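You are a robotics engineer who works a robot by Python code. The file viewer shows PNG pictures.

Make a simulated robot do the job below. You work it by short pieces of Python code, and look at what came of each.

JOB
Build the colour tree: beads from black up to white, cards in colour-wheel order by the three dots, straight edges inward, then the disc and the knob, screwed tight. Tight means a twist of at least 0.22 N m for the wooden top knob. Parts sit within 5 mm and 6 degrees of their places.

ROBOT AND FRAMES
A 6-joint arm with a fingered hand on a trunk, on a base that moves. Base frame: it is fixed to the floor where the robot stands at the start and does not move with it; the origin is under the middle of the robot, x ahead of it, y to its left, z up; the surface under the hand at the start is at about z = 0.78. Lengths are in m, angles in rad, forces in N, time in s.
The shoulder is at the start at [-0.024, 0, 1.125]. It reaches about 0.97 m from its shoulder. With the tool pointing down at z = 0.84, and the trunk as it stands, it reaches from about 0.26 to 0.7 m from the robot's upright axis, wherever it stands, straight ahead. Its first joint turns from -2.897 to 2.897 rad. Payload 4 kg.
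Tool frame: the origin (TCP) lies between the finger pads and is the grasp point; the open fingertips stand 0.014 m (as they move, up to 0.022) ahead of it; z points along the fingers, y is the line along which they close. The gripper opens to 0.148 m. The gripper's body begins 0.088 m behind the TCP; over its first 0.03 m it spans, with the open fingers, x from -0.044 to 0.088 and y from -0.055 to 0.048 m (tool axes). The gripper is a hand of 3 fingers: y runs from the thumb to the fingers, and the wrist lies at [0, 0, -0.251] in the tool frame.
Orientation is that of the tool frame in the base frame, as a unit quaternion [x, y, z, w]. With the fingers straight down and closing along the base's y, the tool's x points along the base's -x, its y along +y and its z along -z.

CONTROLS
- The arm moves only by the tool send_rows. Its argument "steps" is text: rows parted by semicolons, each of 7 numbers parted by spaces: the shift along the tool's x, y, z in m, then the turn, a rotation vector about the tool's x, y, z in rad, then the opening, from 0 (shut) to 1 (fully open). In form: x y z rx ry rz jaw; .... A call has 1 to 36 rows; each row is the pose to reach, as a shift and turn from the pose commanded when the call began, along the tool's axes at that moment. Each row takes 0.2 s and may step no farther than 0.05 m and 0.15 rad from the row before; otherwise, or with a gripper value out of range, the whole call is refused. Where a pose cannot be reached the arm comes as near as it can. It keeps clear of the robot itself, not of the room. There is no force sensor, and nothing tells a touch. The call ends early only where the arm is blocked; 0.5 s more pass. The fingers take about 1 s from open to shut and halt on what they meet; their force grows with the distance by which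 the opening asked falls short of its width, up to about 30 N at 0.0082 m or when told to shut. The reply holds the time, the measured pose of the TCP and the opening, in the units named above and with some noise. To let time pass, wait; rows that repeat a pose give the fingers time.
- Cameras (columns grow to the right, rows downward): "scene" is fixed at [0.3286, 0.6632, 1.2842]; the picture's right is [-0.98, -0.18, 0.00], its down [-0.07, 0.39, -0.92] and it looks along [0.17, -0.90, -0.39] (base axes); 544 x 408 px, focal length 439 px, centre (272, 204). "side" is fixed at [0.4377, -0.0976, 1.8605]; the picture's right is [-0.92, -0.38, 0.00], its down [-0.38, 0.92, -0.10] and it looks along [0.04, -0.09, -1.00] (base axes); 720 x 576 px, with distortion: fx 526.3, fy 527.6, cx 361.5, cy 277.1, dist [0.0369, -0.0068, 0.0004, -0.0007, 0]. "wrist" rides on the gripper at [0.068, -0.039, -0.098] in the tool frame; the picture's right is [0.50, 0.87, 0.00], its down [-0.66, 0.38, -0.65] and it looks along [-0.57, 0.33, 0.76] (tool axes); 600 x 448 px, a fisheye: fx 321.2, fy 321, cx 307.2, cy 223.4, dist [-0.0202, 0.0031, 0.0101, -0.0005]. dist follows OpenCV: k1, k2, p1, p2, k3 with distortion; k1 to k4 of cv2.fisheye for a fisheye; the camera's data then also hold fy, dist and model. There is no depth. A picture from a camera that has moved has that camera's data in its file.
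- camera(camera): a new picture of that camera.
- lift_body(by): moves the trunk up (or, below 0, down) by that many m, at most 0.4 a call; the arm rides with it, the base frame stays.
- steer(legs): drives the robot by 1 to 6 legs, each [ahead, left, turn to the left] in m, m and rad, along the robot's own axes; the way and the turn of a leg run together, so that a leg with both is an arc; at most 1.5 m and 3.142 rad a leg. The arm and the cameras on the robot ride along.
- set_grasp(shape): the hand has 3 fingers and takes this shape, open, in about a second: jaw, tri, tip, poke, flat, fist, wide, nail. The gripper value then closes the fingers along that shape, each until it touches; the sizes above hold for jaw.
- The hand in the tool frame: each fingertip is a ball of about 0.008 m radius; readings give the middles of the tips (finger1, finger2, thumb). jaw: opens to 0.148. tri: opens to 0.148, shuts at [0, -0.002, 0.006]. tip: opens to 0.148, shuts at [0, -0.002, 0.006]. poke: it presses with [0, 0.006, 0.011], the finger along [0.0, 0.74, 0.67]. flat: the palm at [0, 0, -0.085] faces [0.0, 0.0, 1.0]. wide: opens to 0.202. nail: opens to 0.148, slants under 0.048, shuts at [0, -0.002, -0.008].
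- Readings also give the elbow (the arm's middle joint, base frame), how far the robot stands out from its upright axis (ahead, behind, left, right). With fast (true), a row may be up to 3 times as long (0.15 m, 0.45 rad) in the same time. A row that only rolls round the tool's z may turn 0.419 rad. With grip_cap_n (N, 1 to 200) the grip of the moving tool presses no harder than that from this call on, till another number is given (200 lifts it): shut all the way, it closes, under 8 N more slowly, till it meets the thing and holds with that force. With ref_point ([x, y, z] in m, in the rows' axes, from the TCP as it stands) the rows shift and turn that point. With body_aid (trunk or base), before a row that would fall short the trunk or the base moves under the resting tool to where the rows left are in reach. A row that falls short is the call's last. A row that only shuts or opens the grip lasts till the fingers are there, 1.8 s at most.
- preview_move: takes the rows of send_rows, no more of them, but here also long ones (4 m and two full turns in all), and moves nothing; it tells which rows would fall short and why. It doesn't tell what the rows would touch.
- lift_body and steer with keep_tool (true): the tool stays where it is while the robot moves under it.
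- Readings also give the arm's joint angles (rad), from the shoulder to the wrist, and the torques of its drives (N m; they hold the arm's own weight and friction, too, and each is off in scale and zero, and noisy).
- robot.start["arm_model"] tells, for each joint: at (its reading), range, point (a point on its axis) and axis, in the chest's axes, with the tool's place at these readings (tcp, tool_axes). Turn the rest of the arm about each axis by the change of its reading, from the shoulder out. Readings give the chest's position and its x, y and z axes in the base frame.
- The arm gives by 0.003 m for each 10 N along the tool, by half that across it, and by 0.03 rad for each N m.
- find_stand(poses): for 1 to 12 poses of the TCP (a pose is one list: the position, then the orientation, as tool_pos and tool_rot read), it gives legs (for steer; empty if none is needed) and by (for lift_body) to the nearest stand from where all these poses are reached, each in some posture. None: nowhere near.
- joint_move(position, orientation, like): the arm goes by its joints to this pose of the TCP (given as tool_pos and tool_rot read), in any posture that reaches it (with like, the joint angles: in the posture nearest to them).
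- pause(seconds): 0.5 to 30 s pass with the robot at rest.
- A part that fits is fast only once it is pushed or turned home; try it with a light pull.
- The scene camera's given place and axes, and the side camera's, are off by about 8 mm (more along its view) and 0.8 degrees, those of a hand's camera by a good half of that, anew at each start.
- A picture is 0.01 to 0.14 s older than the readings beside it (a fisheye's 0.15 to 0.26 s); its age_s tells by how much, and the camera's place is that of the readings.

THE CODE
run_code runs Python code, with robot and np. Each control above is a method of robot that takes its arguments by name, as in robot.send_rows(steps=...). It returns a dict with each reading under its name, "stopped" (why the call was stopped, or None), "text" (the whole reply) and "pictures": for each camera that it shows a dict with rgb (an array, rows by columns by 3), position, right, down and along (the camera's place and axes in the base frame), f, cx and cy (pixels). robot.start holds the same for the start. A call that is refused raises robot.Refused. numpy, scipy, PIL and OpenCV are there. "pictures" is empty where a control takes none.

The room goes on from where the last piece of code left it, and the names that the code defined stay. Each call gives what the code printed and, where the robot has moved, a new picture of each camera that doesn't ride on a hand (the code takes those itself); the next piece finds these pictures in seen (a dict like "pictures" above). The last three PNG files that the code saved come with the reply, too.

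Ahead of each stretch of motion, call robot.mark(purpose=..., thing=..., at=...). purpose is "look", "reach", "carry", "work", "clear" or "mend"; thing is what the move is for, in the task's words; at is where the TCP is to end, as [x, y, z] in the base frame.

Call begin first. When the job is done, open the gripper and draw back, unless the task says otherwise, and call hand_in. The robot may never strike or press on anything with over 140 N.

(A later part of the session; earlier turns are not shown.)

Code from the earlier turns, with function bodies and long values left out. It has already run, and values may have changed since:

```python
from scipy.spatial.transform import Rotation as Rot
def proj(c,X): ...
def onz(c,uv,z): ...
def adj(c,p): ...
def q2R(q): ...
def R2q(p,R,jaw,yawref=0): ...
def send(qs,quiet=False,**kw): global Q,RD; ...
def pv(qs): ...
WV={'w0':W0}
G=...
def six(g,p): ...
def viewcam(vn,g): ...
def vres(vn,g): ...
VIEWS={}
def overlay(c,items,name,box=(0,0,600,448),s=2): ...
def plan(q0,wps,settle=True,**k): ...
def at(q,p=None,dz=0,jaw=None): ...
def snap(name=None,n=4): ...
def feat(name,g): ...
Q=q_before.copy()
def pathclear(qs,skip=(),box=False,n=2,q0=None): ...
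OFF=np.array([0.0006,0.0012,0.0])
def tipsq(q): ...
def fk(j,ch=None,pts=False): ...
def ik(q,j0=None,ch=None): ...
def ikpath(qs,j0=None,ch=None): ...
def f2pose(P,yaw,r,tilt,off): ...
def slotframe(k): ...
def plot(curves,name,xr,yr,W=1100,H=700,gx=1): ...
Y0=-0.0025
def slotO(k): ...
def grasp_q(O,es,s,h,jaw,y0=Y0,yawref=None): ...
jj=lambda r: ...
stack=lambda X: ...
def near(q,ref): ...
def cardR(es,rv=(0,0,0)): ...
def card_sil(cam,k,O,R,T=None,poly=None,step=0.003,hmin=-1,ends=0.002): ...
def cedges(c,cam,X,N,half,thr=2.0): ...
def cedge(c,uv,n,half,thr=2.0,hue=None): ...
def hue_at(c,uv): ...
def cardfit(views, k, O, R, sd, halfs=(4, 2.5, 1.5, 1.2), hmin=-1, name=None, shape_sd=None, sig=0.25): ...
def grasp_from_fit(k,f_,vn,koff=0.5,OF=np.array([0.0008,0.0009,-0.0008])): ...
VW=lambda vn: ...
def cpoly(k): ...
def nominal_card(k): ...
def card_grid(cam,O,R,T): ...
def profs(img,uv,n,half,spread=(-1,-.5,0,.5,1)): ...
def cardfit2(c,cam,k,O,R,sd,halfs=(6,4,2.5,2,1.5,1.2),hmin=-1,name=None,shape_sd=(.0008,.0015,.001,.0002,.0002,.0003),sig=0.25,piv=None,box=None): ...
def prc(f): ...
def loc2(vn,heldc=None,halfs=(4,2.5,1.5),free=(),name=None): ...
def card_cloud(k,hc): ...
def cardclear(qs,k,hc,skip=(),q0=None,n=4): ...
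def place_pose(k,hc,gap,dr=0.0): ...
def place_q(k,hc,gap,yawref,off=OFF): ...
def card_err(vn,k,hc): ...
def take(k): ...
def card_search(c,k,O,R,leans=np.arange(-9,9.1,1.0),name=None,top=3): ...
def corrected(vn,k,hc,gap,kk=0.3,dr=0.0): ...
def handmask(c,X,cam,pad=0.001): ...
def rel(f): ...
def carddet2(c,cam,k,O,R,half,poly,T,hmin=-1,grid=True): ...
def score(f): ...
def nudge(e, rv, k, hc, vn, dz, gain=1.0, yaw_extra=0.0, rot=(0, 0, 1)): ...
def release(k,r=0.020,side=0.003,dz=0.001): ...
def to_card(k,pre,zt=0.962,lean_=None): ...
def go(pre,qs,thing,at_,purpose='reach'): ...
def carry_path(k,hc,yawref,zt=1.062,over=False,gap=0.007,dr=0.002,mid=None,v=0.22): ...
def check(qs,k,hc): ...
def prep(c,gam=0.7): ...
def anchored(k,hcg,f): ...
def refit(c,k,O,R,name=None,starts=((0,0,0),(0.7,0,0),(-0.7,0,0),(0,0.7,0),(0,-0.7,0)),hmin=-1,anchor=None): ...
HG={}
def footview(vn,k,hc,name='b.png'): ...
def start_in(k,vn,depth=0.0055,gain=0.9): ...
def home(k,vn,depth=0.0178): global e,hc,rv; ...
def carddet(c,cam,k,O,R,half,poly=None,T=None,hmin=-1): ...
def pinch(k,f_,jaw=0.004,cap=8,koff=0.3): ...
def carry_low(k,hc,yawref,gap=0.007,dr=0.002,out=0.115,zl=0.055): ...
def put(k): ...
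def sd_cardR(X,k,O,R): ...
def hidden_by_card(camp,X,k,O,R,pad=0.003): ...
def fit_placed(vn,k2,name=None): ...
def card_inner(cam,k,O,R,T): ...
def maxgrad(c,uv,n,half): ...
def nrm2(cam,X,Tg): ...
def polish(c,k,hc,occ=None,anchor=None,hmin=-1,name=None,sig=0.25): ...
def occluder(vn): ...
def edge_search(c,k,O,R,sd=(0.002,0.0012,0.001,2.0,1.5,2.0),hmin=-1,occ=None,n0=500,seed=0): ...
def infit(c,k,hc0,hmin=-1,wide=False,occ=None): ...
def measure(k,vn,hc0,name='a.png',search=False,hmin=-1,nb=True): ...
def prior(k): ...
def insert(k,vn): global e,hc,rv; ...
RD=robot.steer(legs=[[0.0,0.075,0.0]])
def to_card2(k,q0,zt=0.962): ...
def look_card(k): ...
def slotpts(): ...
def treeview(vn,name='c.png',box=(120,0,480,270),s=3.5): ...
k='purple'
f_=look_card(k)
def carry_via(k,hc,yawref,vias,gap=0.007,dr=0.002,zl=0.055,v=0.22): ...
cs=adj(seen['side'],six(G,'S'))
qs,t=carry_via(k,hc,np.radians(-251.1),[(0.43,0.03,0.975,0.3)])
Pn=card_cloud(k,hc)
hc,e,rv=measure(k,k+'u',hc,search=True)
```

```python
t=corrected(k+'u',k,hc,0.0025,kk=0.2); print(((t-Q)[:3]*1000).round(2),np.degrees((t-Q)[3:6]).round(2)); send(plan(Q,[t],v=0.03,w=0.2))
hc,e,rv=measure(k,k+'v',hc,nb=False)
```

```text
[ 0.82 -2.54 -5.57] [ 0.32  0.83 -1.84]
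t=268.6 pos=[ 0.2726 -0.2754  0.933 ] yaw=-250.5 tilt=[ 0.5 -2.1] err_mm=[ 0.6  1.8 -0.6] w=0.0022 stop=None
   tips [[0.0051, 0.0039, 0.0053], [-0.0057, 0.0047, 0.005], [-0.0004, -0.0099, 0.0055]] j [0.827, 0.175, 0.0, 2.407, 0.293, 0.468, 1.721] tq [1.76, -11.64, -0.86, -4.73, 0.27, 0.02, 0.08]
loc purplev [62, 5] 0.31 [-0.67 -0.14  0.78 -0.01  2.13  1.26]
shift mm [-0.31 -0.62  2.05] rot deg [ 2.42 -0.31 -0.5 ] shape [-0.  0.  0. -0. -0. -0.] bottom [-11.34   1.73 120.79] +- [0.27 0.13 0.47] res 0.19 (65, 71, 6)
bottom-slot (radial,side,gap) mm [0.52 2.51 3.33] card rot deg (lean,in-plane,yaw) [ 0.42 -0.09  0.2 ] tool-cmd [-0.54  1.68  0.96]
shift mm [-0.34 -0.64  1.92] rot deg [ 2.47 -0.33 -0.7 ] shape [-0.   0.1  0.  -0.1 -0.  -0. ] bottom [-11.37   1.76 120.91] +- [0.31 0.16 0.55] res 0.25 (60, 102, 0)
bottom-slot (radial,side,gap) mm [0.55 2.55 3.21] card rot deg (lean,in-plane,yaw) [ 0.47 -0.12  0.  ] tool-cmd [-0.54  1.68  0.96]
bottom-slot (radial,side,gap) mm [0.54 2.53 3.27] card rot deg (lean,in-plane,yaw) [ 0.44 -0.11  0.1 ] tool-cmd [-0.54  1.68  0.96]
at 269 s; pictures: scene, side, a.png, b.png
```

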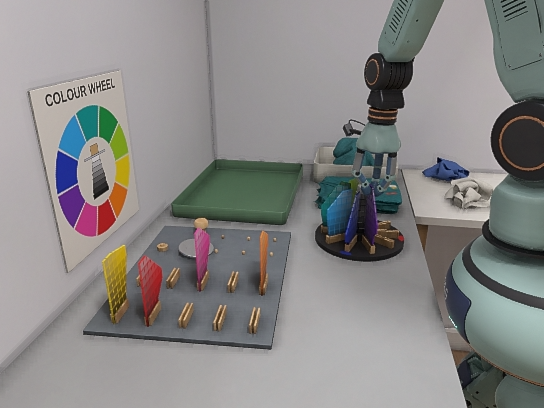

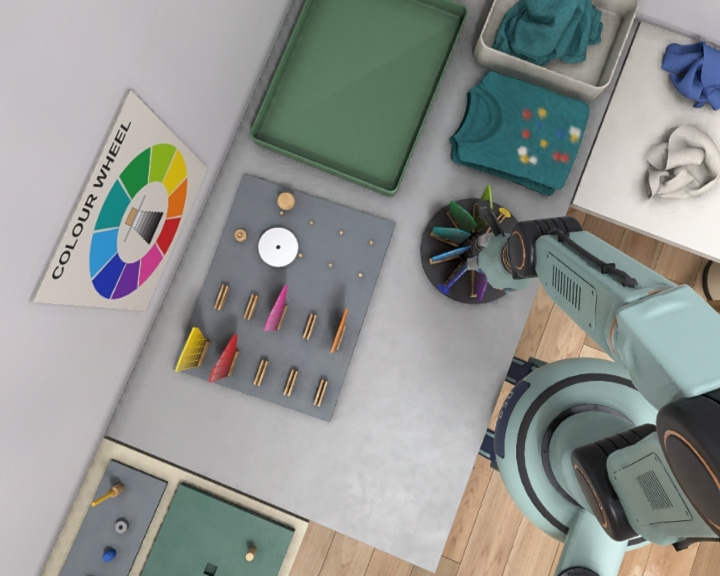

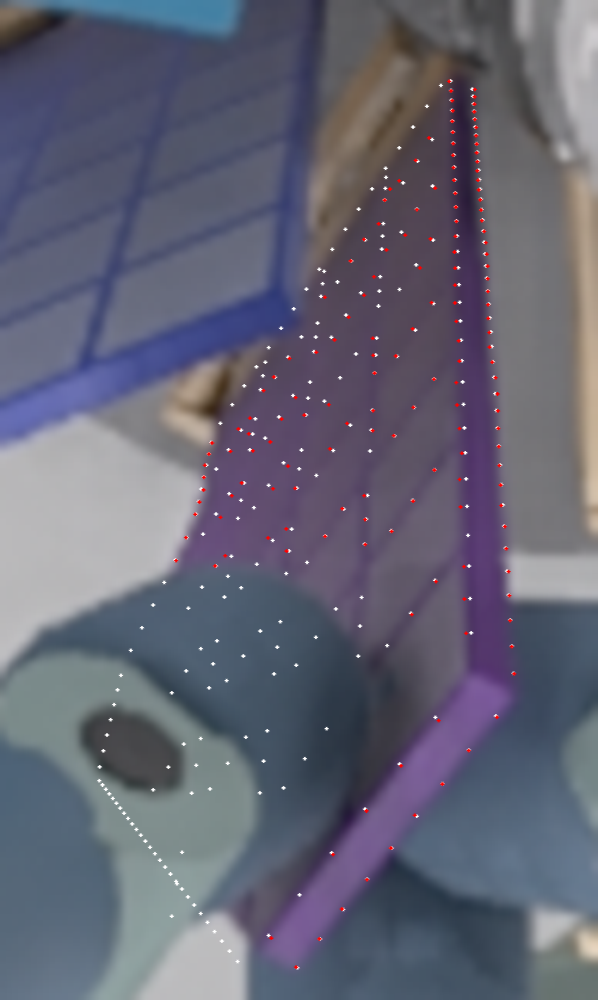

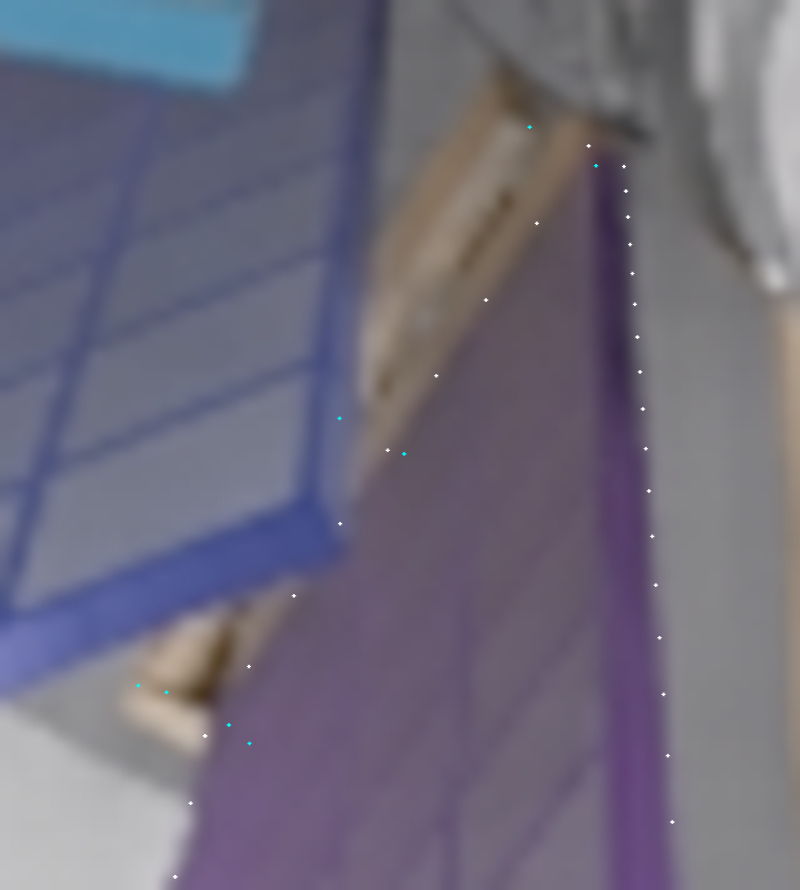

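```python
a=nudge(e,rv,k,hc,k+'v',e[2]-0.0015,gain=0.9); send(plan(Q,[a],v=0.02))
hc,e,rv=measure(k,k+'x',hc,nb=False)
```

```text
t=269.5 pos=[ 0.2741 -0.2741  0.9321] yaw=-250.6 tilt=[ 0.4 -2.1] err_mm=[-0.2  2.8  0.3] w=0.0021 stop=None
   tips [[0.0051, 0.0039, 0.0053], [-0.0057, 0.0047, 0.005], [-0.0004, -0.0099, 0.0055]] j [0.82, 0.183, 0.0, 2.405, 0.295, 0.461, 1.724] tq [2.28, -11.75, -0.74, -5.42, 0.32, 0.08, 0.04]
loc purplex [51, 3] 0.2 [ 1.43 -1.46  0.21 -2.09 -1.94  1.94]
shift mm [-0.29 -0.64  2.07] rot deg [ 2.54 -0.5  -0.54] shape [-0.  0.  0.  0. -0. -0.] bottom [-11.76   1.93 120.72] +- [0.29 0.15 0.47] res 0.2 (51, 65, 1)
bottom-slot (radial,side,gap) mm [-1.11 -1.32  0.63] card rot deg (lean,in-plane,yaw) [ 0.34 -0.09  0.07] tool-cmd [ 1.12  1.03 -0.  ]
shift mm [-0.35 -0.67  1.94] rot deg [ 2.53 -0.36 -0.7 ] shape [-0.  0.  0. -0. -0. -0.] bottom [-11.42   1.86 120.88] +- [0.32 0.16 0.55] res 0.21 (58, 85, 0)
bottom-slot (radial,side,gap) mm [-1.45 -1.4   0.48] card rot deg (lean,in-plane,yaw) [ 0.33  0.04 -0.09] tool-cmd [ 1.12  1.03 -0.  ]
bottom-slot (radial,side,gap) mm [-1.28 -1.36  0.55] card rot deg (lean,in-plane,yaw) [ 0.34 -0.02 -0.01] tool-cmd [ 1.12  1.03 -0.  ]
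at 269 s; pictures: scene, side, a.png, b.png
```

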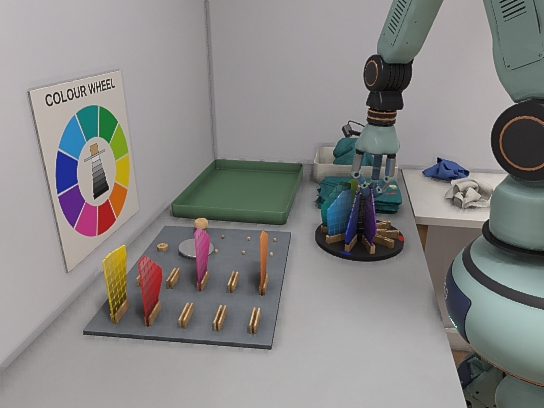

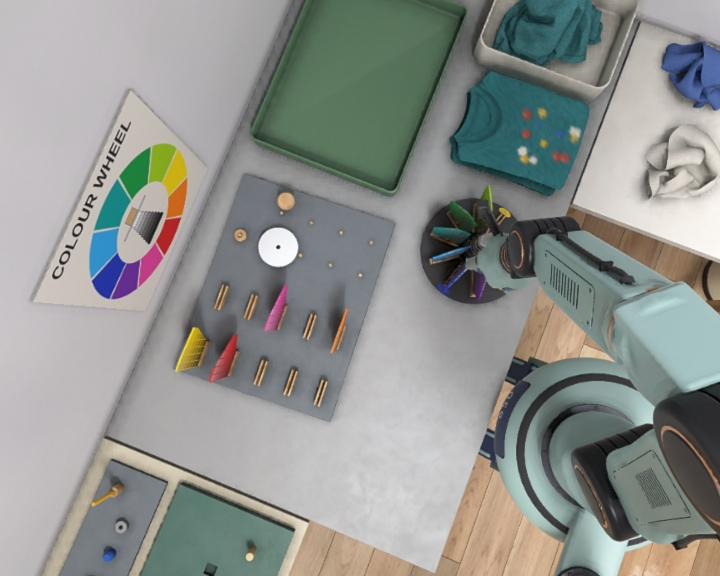

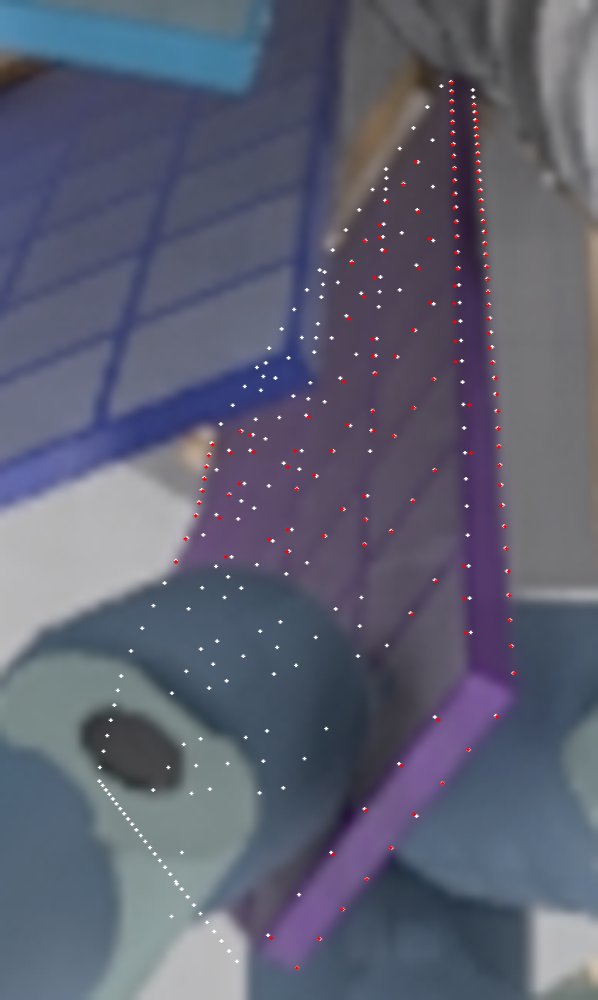

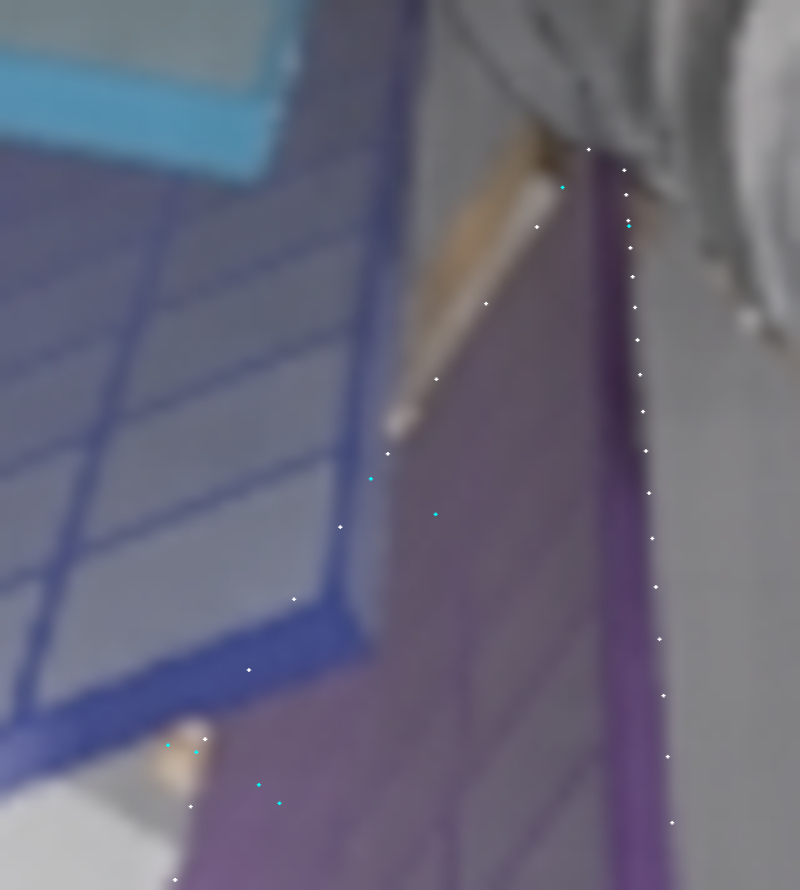

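```python
def insert(k,vn,gain=1.0):
    global hc,e,rv
    h0=hc; start_in(k,vn,gain=gain)
    hc,e,rv=measure(k,k+'w',hc,hmin=0.008,nb=False)
    mv=np.linalg.norm(hc['O']-h0['O']); ez=RD['tool_pos'][2]-Q[2]; print('moved in hand',round(mv*1000,1),'z err',round(ez*1000,1))
    if e[2]>-0.0035 or mv>0.0022 or abs(e[1])>0.0012 or ez>0.0025: raise RuntimeError('look first')
    home(k,k+'w')
def home(k,vn):
    global hc,e,rv
    a=nudge(e,rv,k,hc,vn,0.0176+e[2],gain=0.6,rot=(0,0,0)); send(plan(Q,[a],v=0.03))
    c=prep(snap(k+'z',n=8)); loc2(k+'z',(k,hc)); hc=polish(c,k,hc,occluder(k+'z'),HG[k],hmin=0.019,name='a.png'); prc(hc); e,rv=card_err(k+'z',k,hc)
insert(k,k+'x',gain=0.55)
```

```text
t=270.8 pos=[ 0.273  -0.275   0.9268] yaw=-250.6 tilt=[ 0.4 -2.1] err_mm=[-0.4  1.5  1. ] w=0.0021 stop=None
   tips [[0.0051, 0.0039, 0.0053], [-0.0057, 0.0047, 0.005], [-0.0004, -0.0099, 0.0055]] j [0.822, 0.201, 0.0, 2.409, 0.307, 0.442, 1.707] tq [1.77, -12.03, -1.01, -4.7, 0.34, -0.05, -0.02]
loc purplew [49, 3] 0.15 [ 1.   -0.1   0.27 -0.04 -1.13  1.04]
shift mm [-0.25 -0.71  2.1 ] rot deg [ 2.68 -0.55 -0.94] shape [-0.   0.   0.   0.1 -0.1 -0. ] bottom [-11.92   2.06 120.67] +- [0.31 0.16 0.47] res 0.18 (51, 59, 0)
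bottom-slot (radial,side,gap) mm [ 0.26 -0.06 -4.25] card rot deg (lean,in-plane,yaw) [ 0.49 -0.24 -0.33] tool-cmd [0.69 1.22 1.11]
shift mm [-0.36 -0.67  1.96] rot deg [ 2.73 -0.49 -0.72] shape [-0.  0.  0. -0. -0. -0.] bottom [-11.68   2.25 120.81] +- [0.35 0.18 0.56] res 0.25 (56, 83, 0)
bottom-slot (radial,side,gap) mm [ 0.02  0.12 -4.4 ] card rot deg (lean,in-plane,yaw) [ 0.54 -0.18 -0.11] tool-cmd [0.69 1.22 1.11]
bottom-slot (radial,side,gap) mm [ 0.14  0.03 -4.32] card rot deg (lean,in-plane,yaw) [ 0.52 -0.21 -0.22] tool-cmd [0.69 1.22 1.11]
moved in hand 0.4 z err 1.0
t=271.7 pos=[ 0.2723 -0.2747  0.9145] yaw=-250.6 tilt=[ 0.4 -2.2] err_mm=[-1.1  1.9  2. ] w=0.0022 stop=None
   tips [[0.0051, 0.0039, 0.0053], [-0.0057, 0.0047, 0.005], [-0.0004, -0.0099, 0.0055]] j [0.819, 0.232, 0.0, 2.417, 0.337, 0.4, 1.679] tq [0.83, -9.99, -0.85, -3.86, 0.31, -0.02, 0.2]
loc purplez [39, 3] 0.29 [ 1.3  -0.21  0.41 -0.45 -1.12  0.4 ]
shift mm [-0.35 -0.65  1.9 ] rot deg [ 2.5  -0.19 -0.97] shape [ 0.  -0.1  0.  -0.1 -0.   0. ] bottom [-11.08   1.76 120.95] +- [0.35 0.18 0.56] res 0.2 (46, 61, 0)
bottom-slot (radial,side,gap) mm [ -0.22  -0.33 -16.86] card rot deg (lean,in-plane,yaw) [ 0.26  0.22 -0.37] tool-cmd [0.31 1.77 2.06]
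at 272 s; pictures: scene, side, b.png, a.png
```

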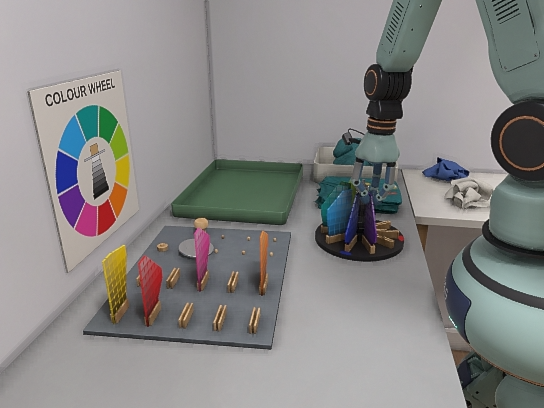

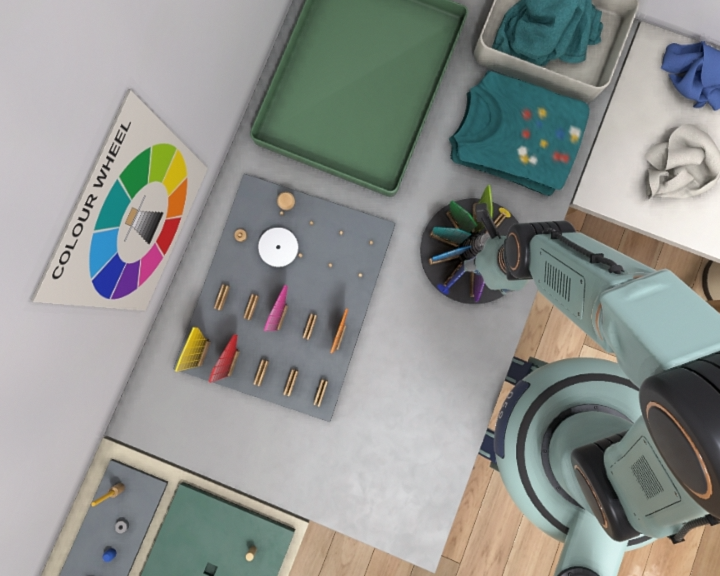

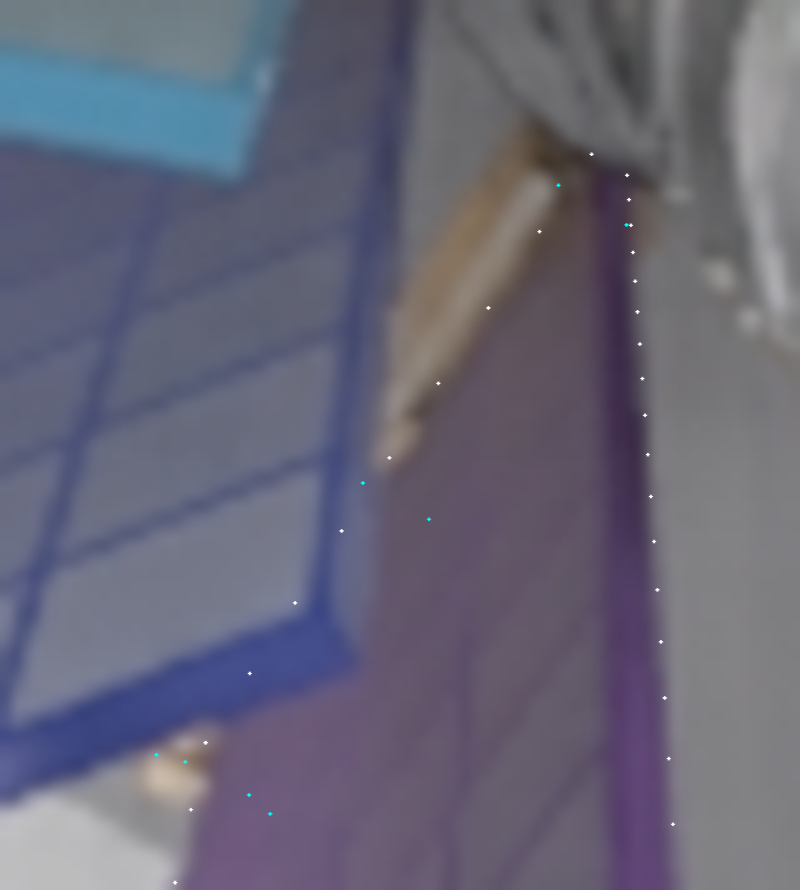

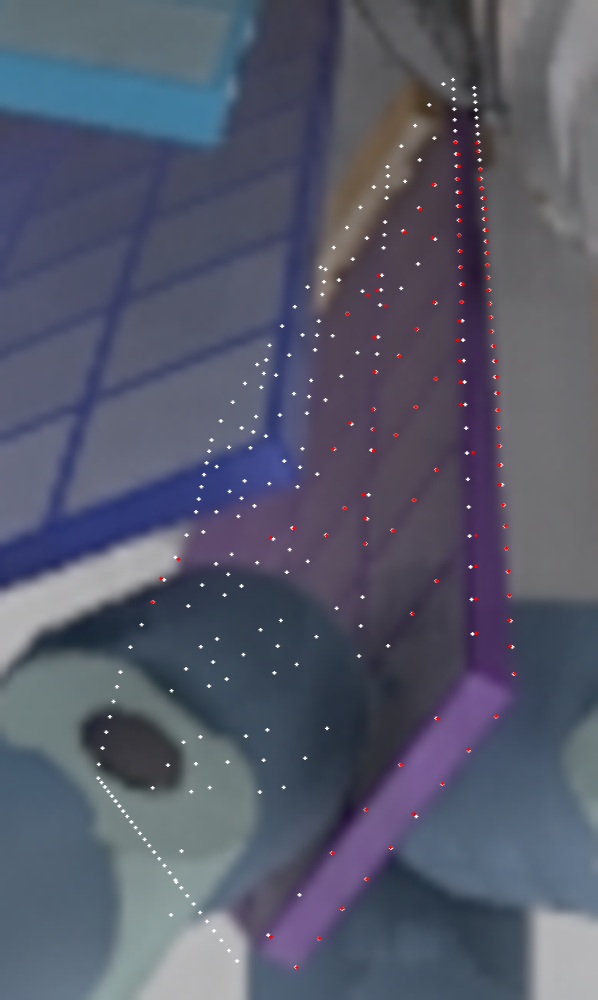

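```python
pre=release(k,r=0.0172,side=0.003,dz=0.003); qs,g=to_card('pink',pre)
print(pathclear(qs,q0=pre[-1])); al=np.vstack([pre,qs]); print(len(al),pv(al[:36]))
pc=pathclear(qs[2:],q0=qs[1]); print(pc); assert pc[0][0]>3
go(pre,qs,'pink card',g[:3]); k='pink'; f_=look_card(k)
```

```text
[(-0.9, 'T_purple', 'th'), (2.5, 'T_blue', 'th'), (4.3, 'pink', 'f1'), (28.8, 'rod', 'f1')]
28 every row is in reach
[(4.3, 'pink', 'f1'), (18.1, 'T_purple', 'f1'), (21.6, 'T_blue', 'th'), (28.8, 'rod', 'f1')]
t=278.2 pos=[ 0.6074 -0.055   0.9208] yaw=-86.4 tilt=[-0.2  0.2] err_mm=[-1.2  0.5 -1.5] w=0.0375 stop=None
   tips [[0.0234, 0.0124, 0.0058], [-0.0231, 0.0129, 0.0062], [0.0, -0.0271, 0.006]] j [0.021, 0.628, 0.0, 1.525, -0.002, 0.855, -0.082] tq [0.45, -20.54, -0.53, -6.35, 0.27, 0.02, 0.13]
shift mm [ 1.23 -1.35  1.45] rot deg [ 0.09 -0.14 -0.  ] shape [-2.3 -0.3  0.   0.2  0.   0. ] bottom [603.34 -53.19 791.15] +- [0.27 0.17 0.68] res 0.19 (54, 111, 0)
[103, 107]
at 278 s; pictures: scene, side, a.png
```

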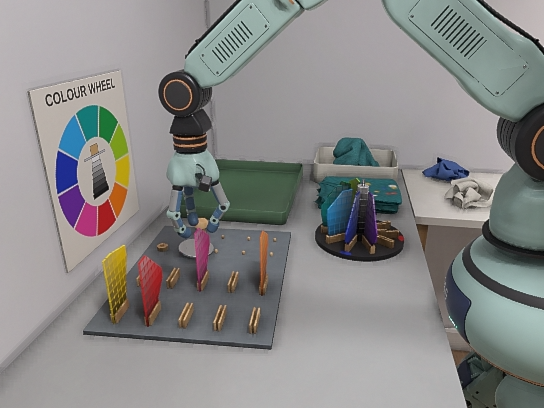

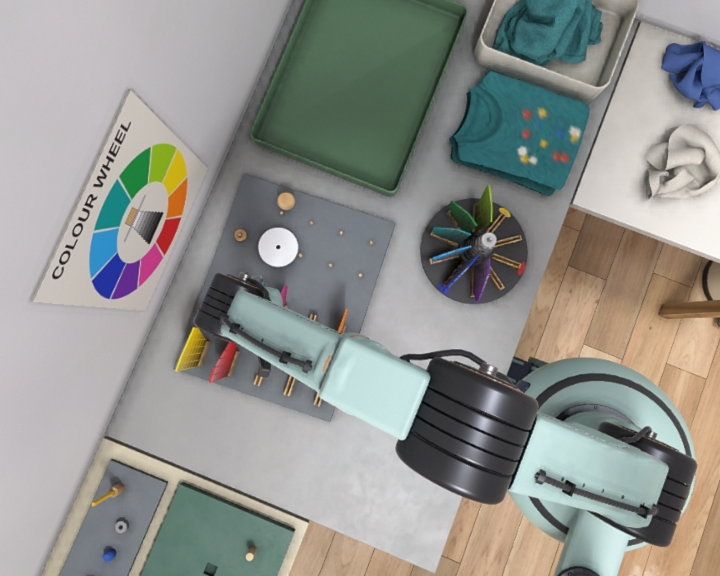

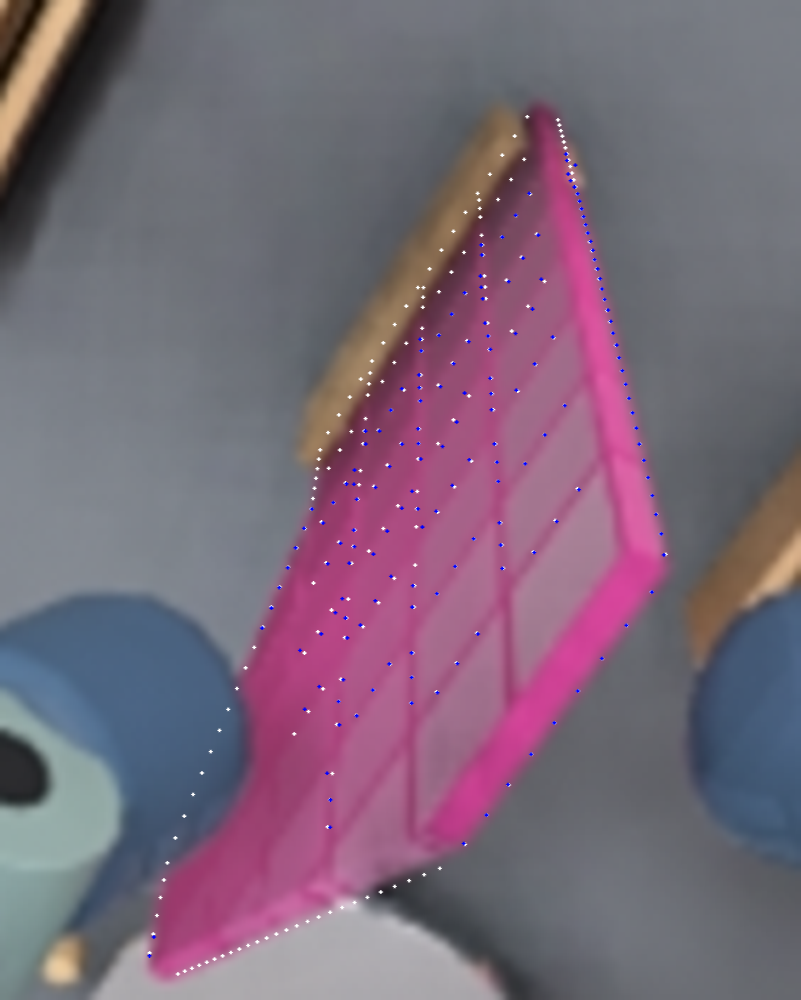

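```python
hc=pinch(k,f_)
def swung(k,hc,deg=1.3):
    h=dict(hc); Pv=np.array([0,Y0,0.006]); dR=Rot.from_rotvec(hc['R'][:,0]*np.radians(deg)).as_matrix(); h['O']=Pv+dR@(hc['O']-Pv); h['R']=dR@hc['R']; return h
hs=swung(k,hc); print((hs['O']+hs['R']@[0.028,0,0])*1000)
for over in (False,True):
    qs,t=carry_path(k,hs,np.radians(-215.1),zt=1.062,over=over); a,b=check(qs,k,hc)
print(t, np.degrees(t[3:6]))
```

```text
move [ -2.8  -0.5 -13.9  -0. ]
t=280.9 pos=[ 0.6061 -0.0562  0.9078] yaw=-86.4 tilt=[-0.2  0.2] err_mm=[ 0.2 -0.2 -0.6] w=0.0016 stop=None
   tips [[0.0055, 0.0046, 0.0052], [-0.0059, 0.0046, 0.0061], [0.0004, -0.0088, 0.0056]] j [0.021, 0.644, 0.0, 1.543, -0.002, 0.822, -0.082] tq [0.85, -20.96, -1.36, -6.89, 0.22, 0.07, 0.05]
shift mm [-0.12 -0.06  0.99] rot deg [ 0.82 -0.32 -0.04] shape [ 0.  -0.   0.   0.1 -0.   0. ] bottom [  2.5   -0.97 115.02] +- [0.23 0.16 0.63] res 0.1 (51, 86, 0)
kinematic foot z 118.3
[  2.5003   1.4994 114.9543]
26 card [(-2.7, 'T_purple'), (9.1, 'T_blue'), (17.6, 'stack'), (33.0, 'orange')] hand [(22.1, 'T_purple', 'th'), (27.7, 'stack', 'f1'), (37.8, 'rod', 'f1'), (73.2, 'red', 'f1')] every row is in reach j4max 2.45 j6min 0.48 j7 -0.09 1.0 reach 0.591 0.32
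28 card [(12.4, 'stack'), (18.0, 'T_purple'), (31.4, 'rod'), (35.8, 'T_blue')] hand [(22.1, 'T_purple', 'th'), (27.7, 'stack', 'f1'), (36.6, 'rod', 'f1'), (73.2, 'red', 'f1')] every row is in reach j4max 2.44 j6min 0.48 j7 -0.09 1.06 reach 0.592 0.324
[ 0.2358 -0.2875  0.9323 -3.7547  0.0271 -0.0259  0.004 ] [-215.1263    1.553    -1.485 ]
at 281 s; pictures: scene, side, b.png
```

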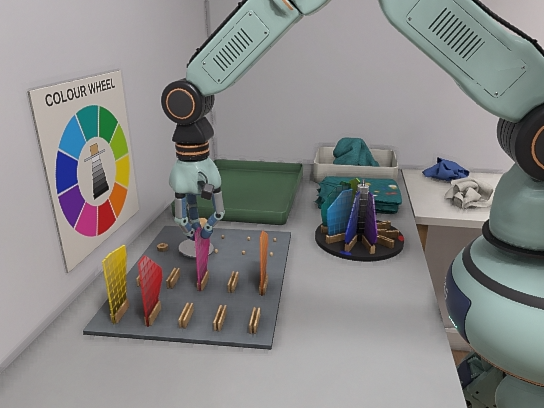

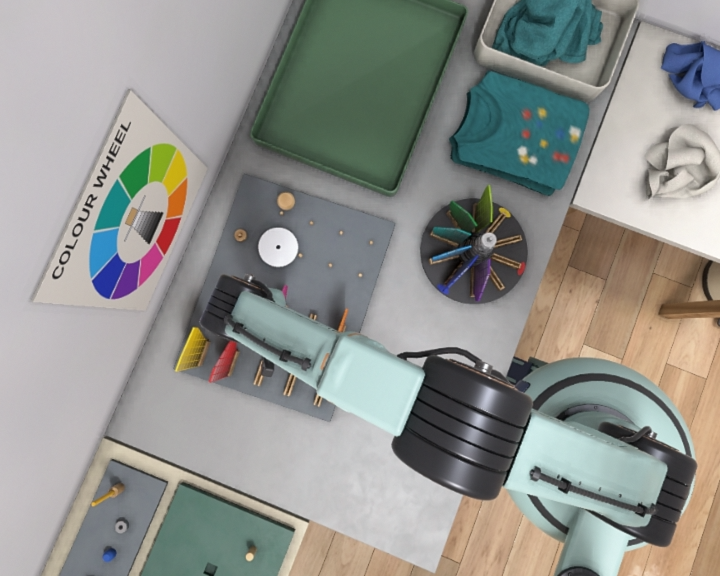

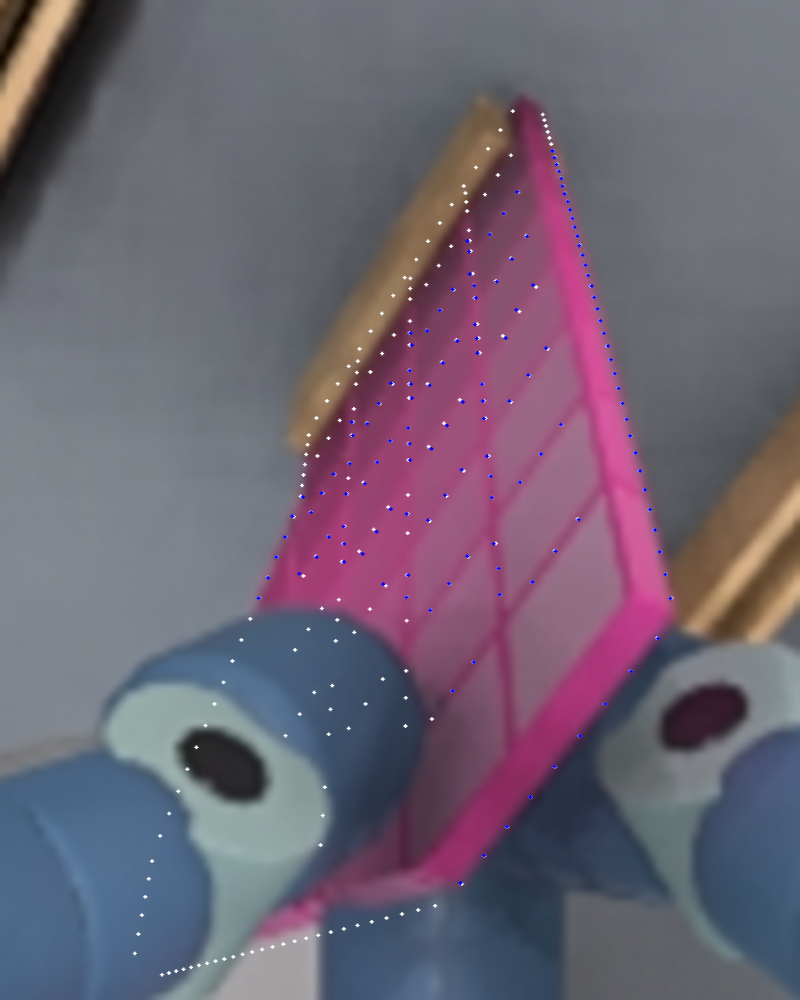

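```python
def carry_arc(k,hc,yawref,zt=1.068,gap=0.008,dr=0.002,lead=0.03,v=0.24):
    p,R=place_pose(k,hc,gap,dr); t=R2q(p-OFF,R,Q[6],yawref); er=slotO(k)[1]
    dv=t[:2]-Q[:2]; dv/=np.linalg.norm(dv)
    w0=at(Q,dz=0.024); w1=at(Q,[*(Q[:2]+dv*lead),zt]); w2=at(t,[*(t[:2]+er[:2]*0.014),zt+0.008]); w3=at(t,dz=0.016)
    return plan(Q,[w0,w1,w2,w3,t],vs=[0.07,0.2,v,0.16,0.06],blend=[0.005,0.04,0.025,0.01]),t
qs,t=carry_arc(k,hs,np.radians(-215.1)); a,b=check(qs,k,hc); assert a[0][0]>9 and b[0][0]>9
robot.mark(purpose='carry',thing='pink card',at=(t[:3]-[0,0,0.024]).round(3).tolist())
send(qs)
hc,e,rv=measure(k,k+'u',hc,search=True)
```

```text
26 card [(12.9, 'stack'), (18.2, 'T_purple'), (31.9, 'rod'), (37.6, 'T_blue')] hand [(22.6, 'T_purple', 'th'), (28.2, 'stack', 'f1'), (33.8, 'rod', 'f1'), (73.3, 'red', 'f1')] every row is in reach j4max 2.44 j6min 0.48 j7 -0.12 1.06 reach 0.572 0.324
Traceback (most recent call last):
  File "code199", line 9, in <module>
    send(qs)
    ~~~~^^^^
  File "code17", line 50, in send
    c=qs[i:i+36]; RD=robot.send_rows(steps=rows(c,Q),**kw); Q=c[-1].copy(); LOG.append((Q.copy(),{k:v for k,v in RD.items() if k!='pictures'}))
                     ~~~~~~~~~~~~~~~^^^^^^^^^^^^^^^^^^^^^^
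Refused: row 7 steps farther than a row can; nothing moved
at 281 s; pictures: scene, side
```

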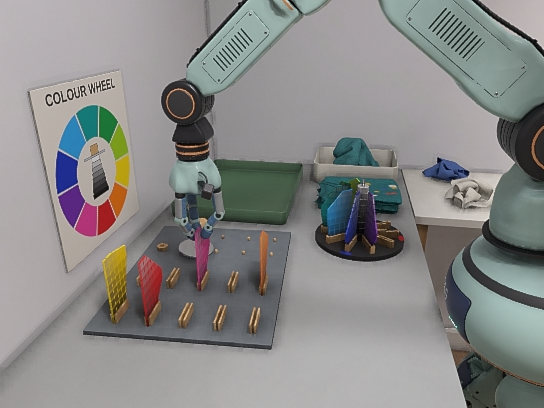

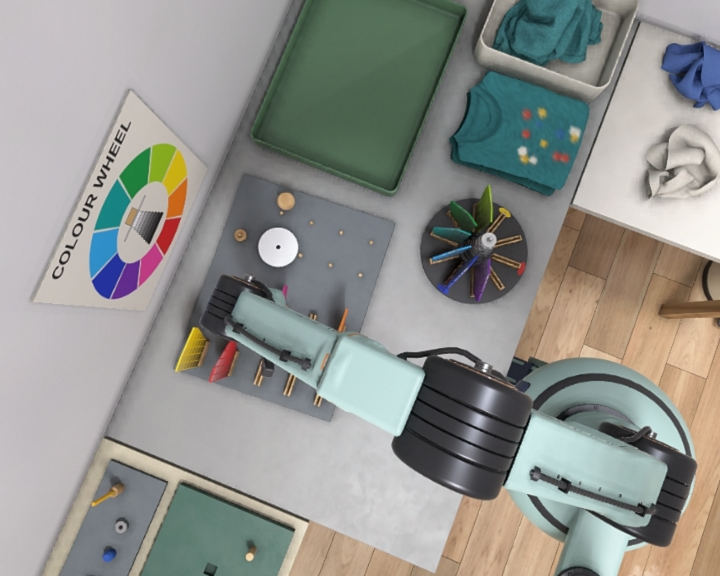

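```python
def steps(qs,q0=None):
    al=np.vstack([Q if q0 is None else q0,qs]); d=np.linalg.norm(np.diff(al[:,:3],axis=0),axis=1)
    a=[np.linalg.norm(Rot.from_matrix(q2R(x).T@q2R(y)).as_rotvec()) for x,y in zip(al[:-1],al[1:])]; return d.max(),max(a)
print(steps(qs))
qs,t=carry_arc(k,hs,np.radians(-215.1),v=0.21); a,b=check(qs,k,hc); print(steps(qs)); assert a[0][0]>9 and b[0][0]>9
send(qs)
hc,e,rv=measure(k,k+'u',hc,search=True)
```

```text
(np.float64(0.03974636459785525), np.float64(0.15409340690747916))
28 card [(12.9, 'stack'), (18.2, 'T_purple'), (31.9, 'rod'), (37.6, 'T_blue')] hand [(22.6, 'T_purple', 'th'), (28.2, 'stack', 'f1'), (33.8, 'rod', 'f1'), (73.3, 'red', 'f1')] every row is in reach j4max 2.44 j6min 0.48 j7 -0.12 1.06 reach 0.572 0.324
(np.float64(0.039688280605691684), np.float64(0.13491393513270666))
t=286.7 pos=[ 0.2359 -0.285   0.9333] yaw=-215.5 tilt=[ 1.4 -1.2] err_mm=[ 0.1  2.5 -0. ] w=0.001 stop=None
   tips [[0.0055, 0.0046, 0.0052], [-0.0057, 0.0032, 0.0052], [0.0003, -0.0099, 0.0053]] j [0.935, 0.173, 0.0, 2.438, 0.302, 0.478, 0.988] tq [1.73, -11.54, -0.73, -5.2, 0.28, 0.02, 0.1]
loc pinku [52, 4] 0.67 [ 1.23 -1.21  0.44 -2.24 -1.    2.08]
purple in slot: shift [-1.2 -0.1 -1.9] rot [-1.03  0.09 -0.1 ] 0.19 (54, 105, 0)
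shift mm [-0.58 -0.55  1.86] rot deg [ 2.71 -0.87 -0.45] shape [-0.   0.   0.   0.1 -0.1 -0. ] bottom [  1.89   2.18 114.05] +- [0.18 0.11 0.43] res 0.18 (66, 107, 5)
bottom-slot (radial,side,gap) mm [1.77 1.49 9.15] card rot deg (lean,in-plane,yaw) [ 0.98 -0.61 -0.62] tool-cmd [1.37 0.67 0.28]
shift mm [-0.57 -0.57  1.72] rot deg [ 2.73 -0.87 -0.49] shape [ 0.  -0.1  0.   0.  -0.1 -0. ] bottom [  1.88   2.18 114.19] +- [0.19 0.12 0.49] res 0.24 (63, 141, 0)
bottom-slot (radial,side,gap) mm [1.77 1.5  9.  ] card rot deg (lean,in-plane,yaw) [ 1.   -0.6  -0.66] tool-cmd [1.37 0.67 0.28]
bottom-slot (radial,side,gap) mm [1.77 1.49 9.07] card rot deg (lean,in-plane,yaw) [ 0.99 -0.6  -0.64] tool-cmd [1.37 0.67 0.28]
at 287 s; pictures: scene, side, a.png, b.png
```

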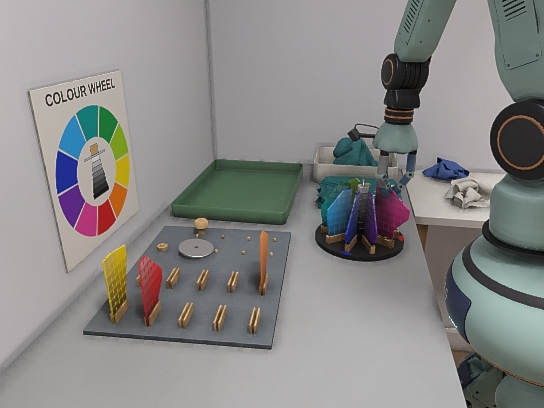

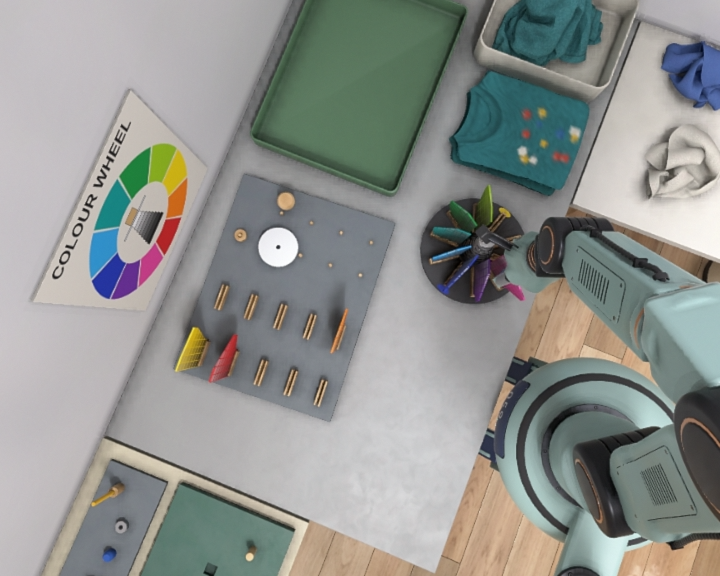

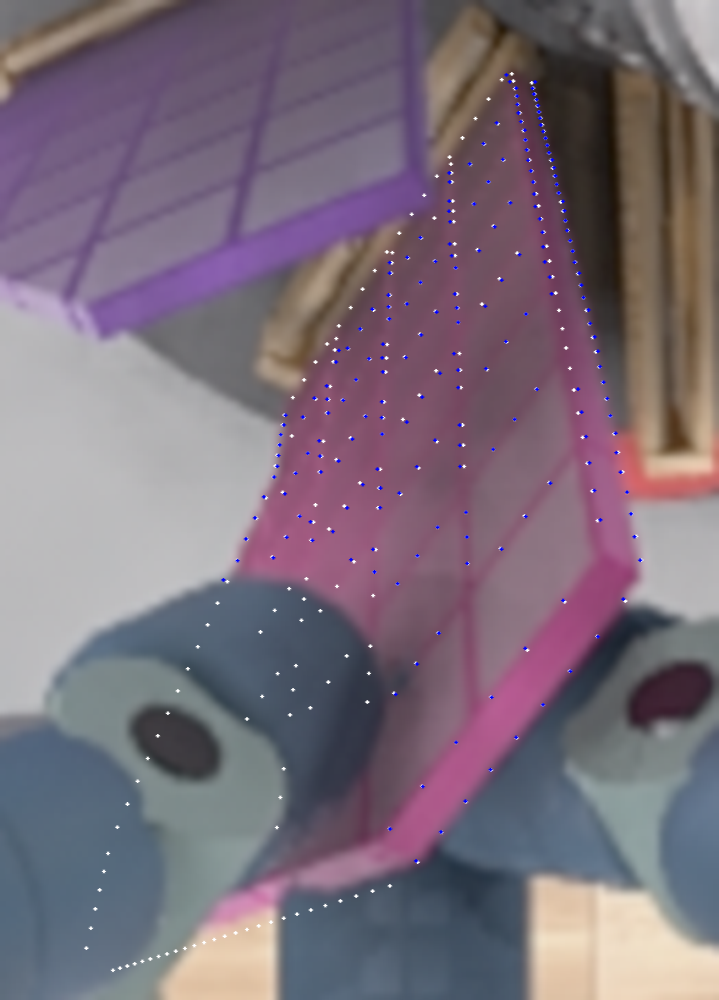

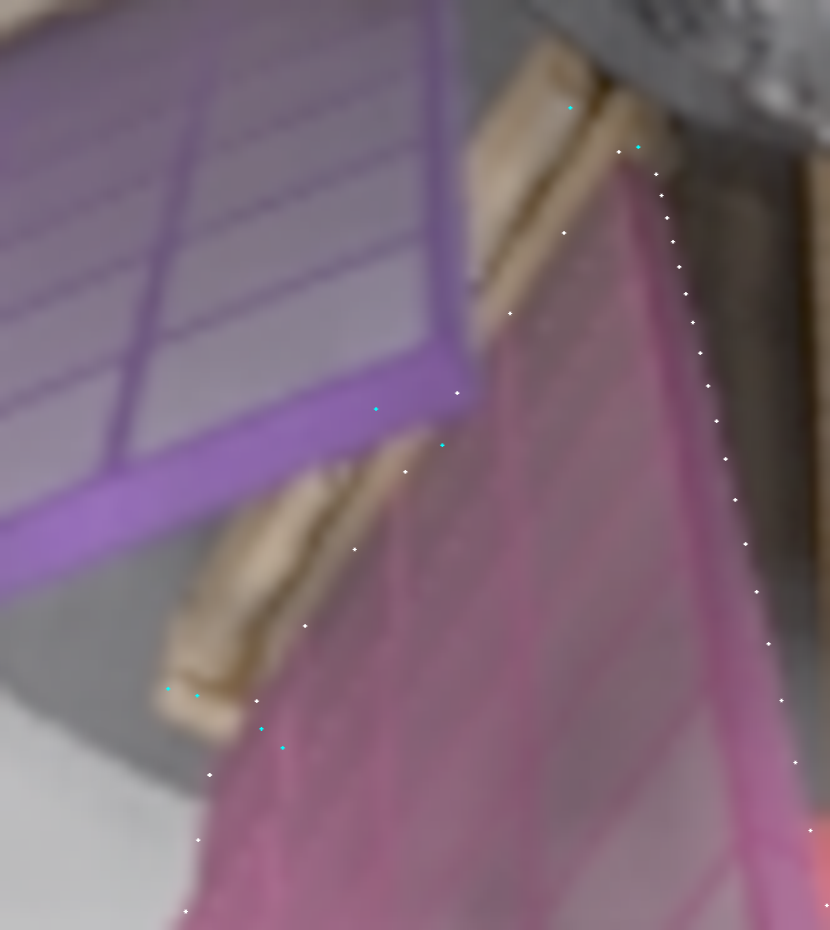

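```python
treeview('pinku',box=(170,0,480,220),s=4.2)
print(VIEWS['pinku'].keys()); r=vres('pinku',G); print(len(r),np.round(r,1))
```

```text
dict_keys(['c', 'feats', 'pts', 'ps', 'obs'])
56 [ 1.5  1.7 -0.8  0.5  0.1  0.1  1.9 -0.4  0.7  0.7 -0.3  0.7 -0.3  0.5 -0.1 -0.6  1.2 -0.6  0.5  2.3 -0.1 -0.5  1.2 -0.4  0.7 -0.1  1.3  0.3 -0.6  0.7  1.5
  1.5  1.3 -1.2  0.9 -1.2 -1.2  0.9  0.1 -1.2  0.7  0.4 -1.2 -0.2 -0.1 -1.  -1.3 -0.7 -0.8 -1.3 -0.5 -0.8  0.4 -1.7 -0.5  0.5]
at 287 s; pictures: c.png
```

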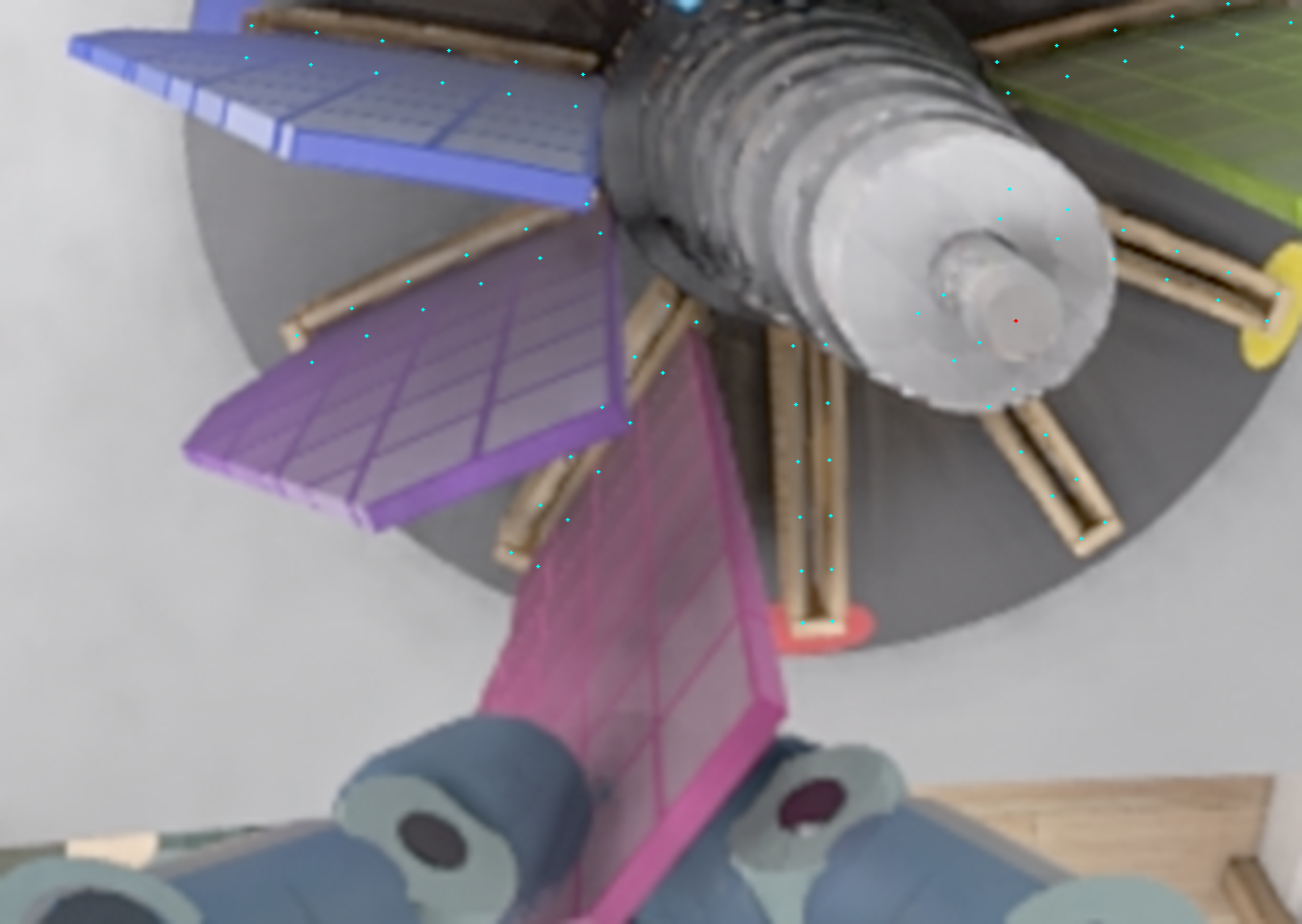

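```python
def locview(vn,box=(250,20,480,170),s=5.5,name='c.png'):
    V=VIEWS[vn]; c=WV[vn]; cam=viewcam(vn,G); it=[]
    for f,i,e_,n in V['obs']: it+=[(proj(cam,feat(f,G)[0][i]),(0,255,255)),(e_,(255,0,0))]
    overlay({'rgb':(255*(c['rgbf']/255)**0.6).astype(np.uint8)},it,name,box,s)
locview('pinku')
```

```text
at 287 s; pictures: c.png
```

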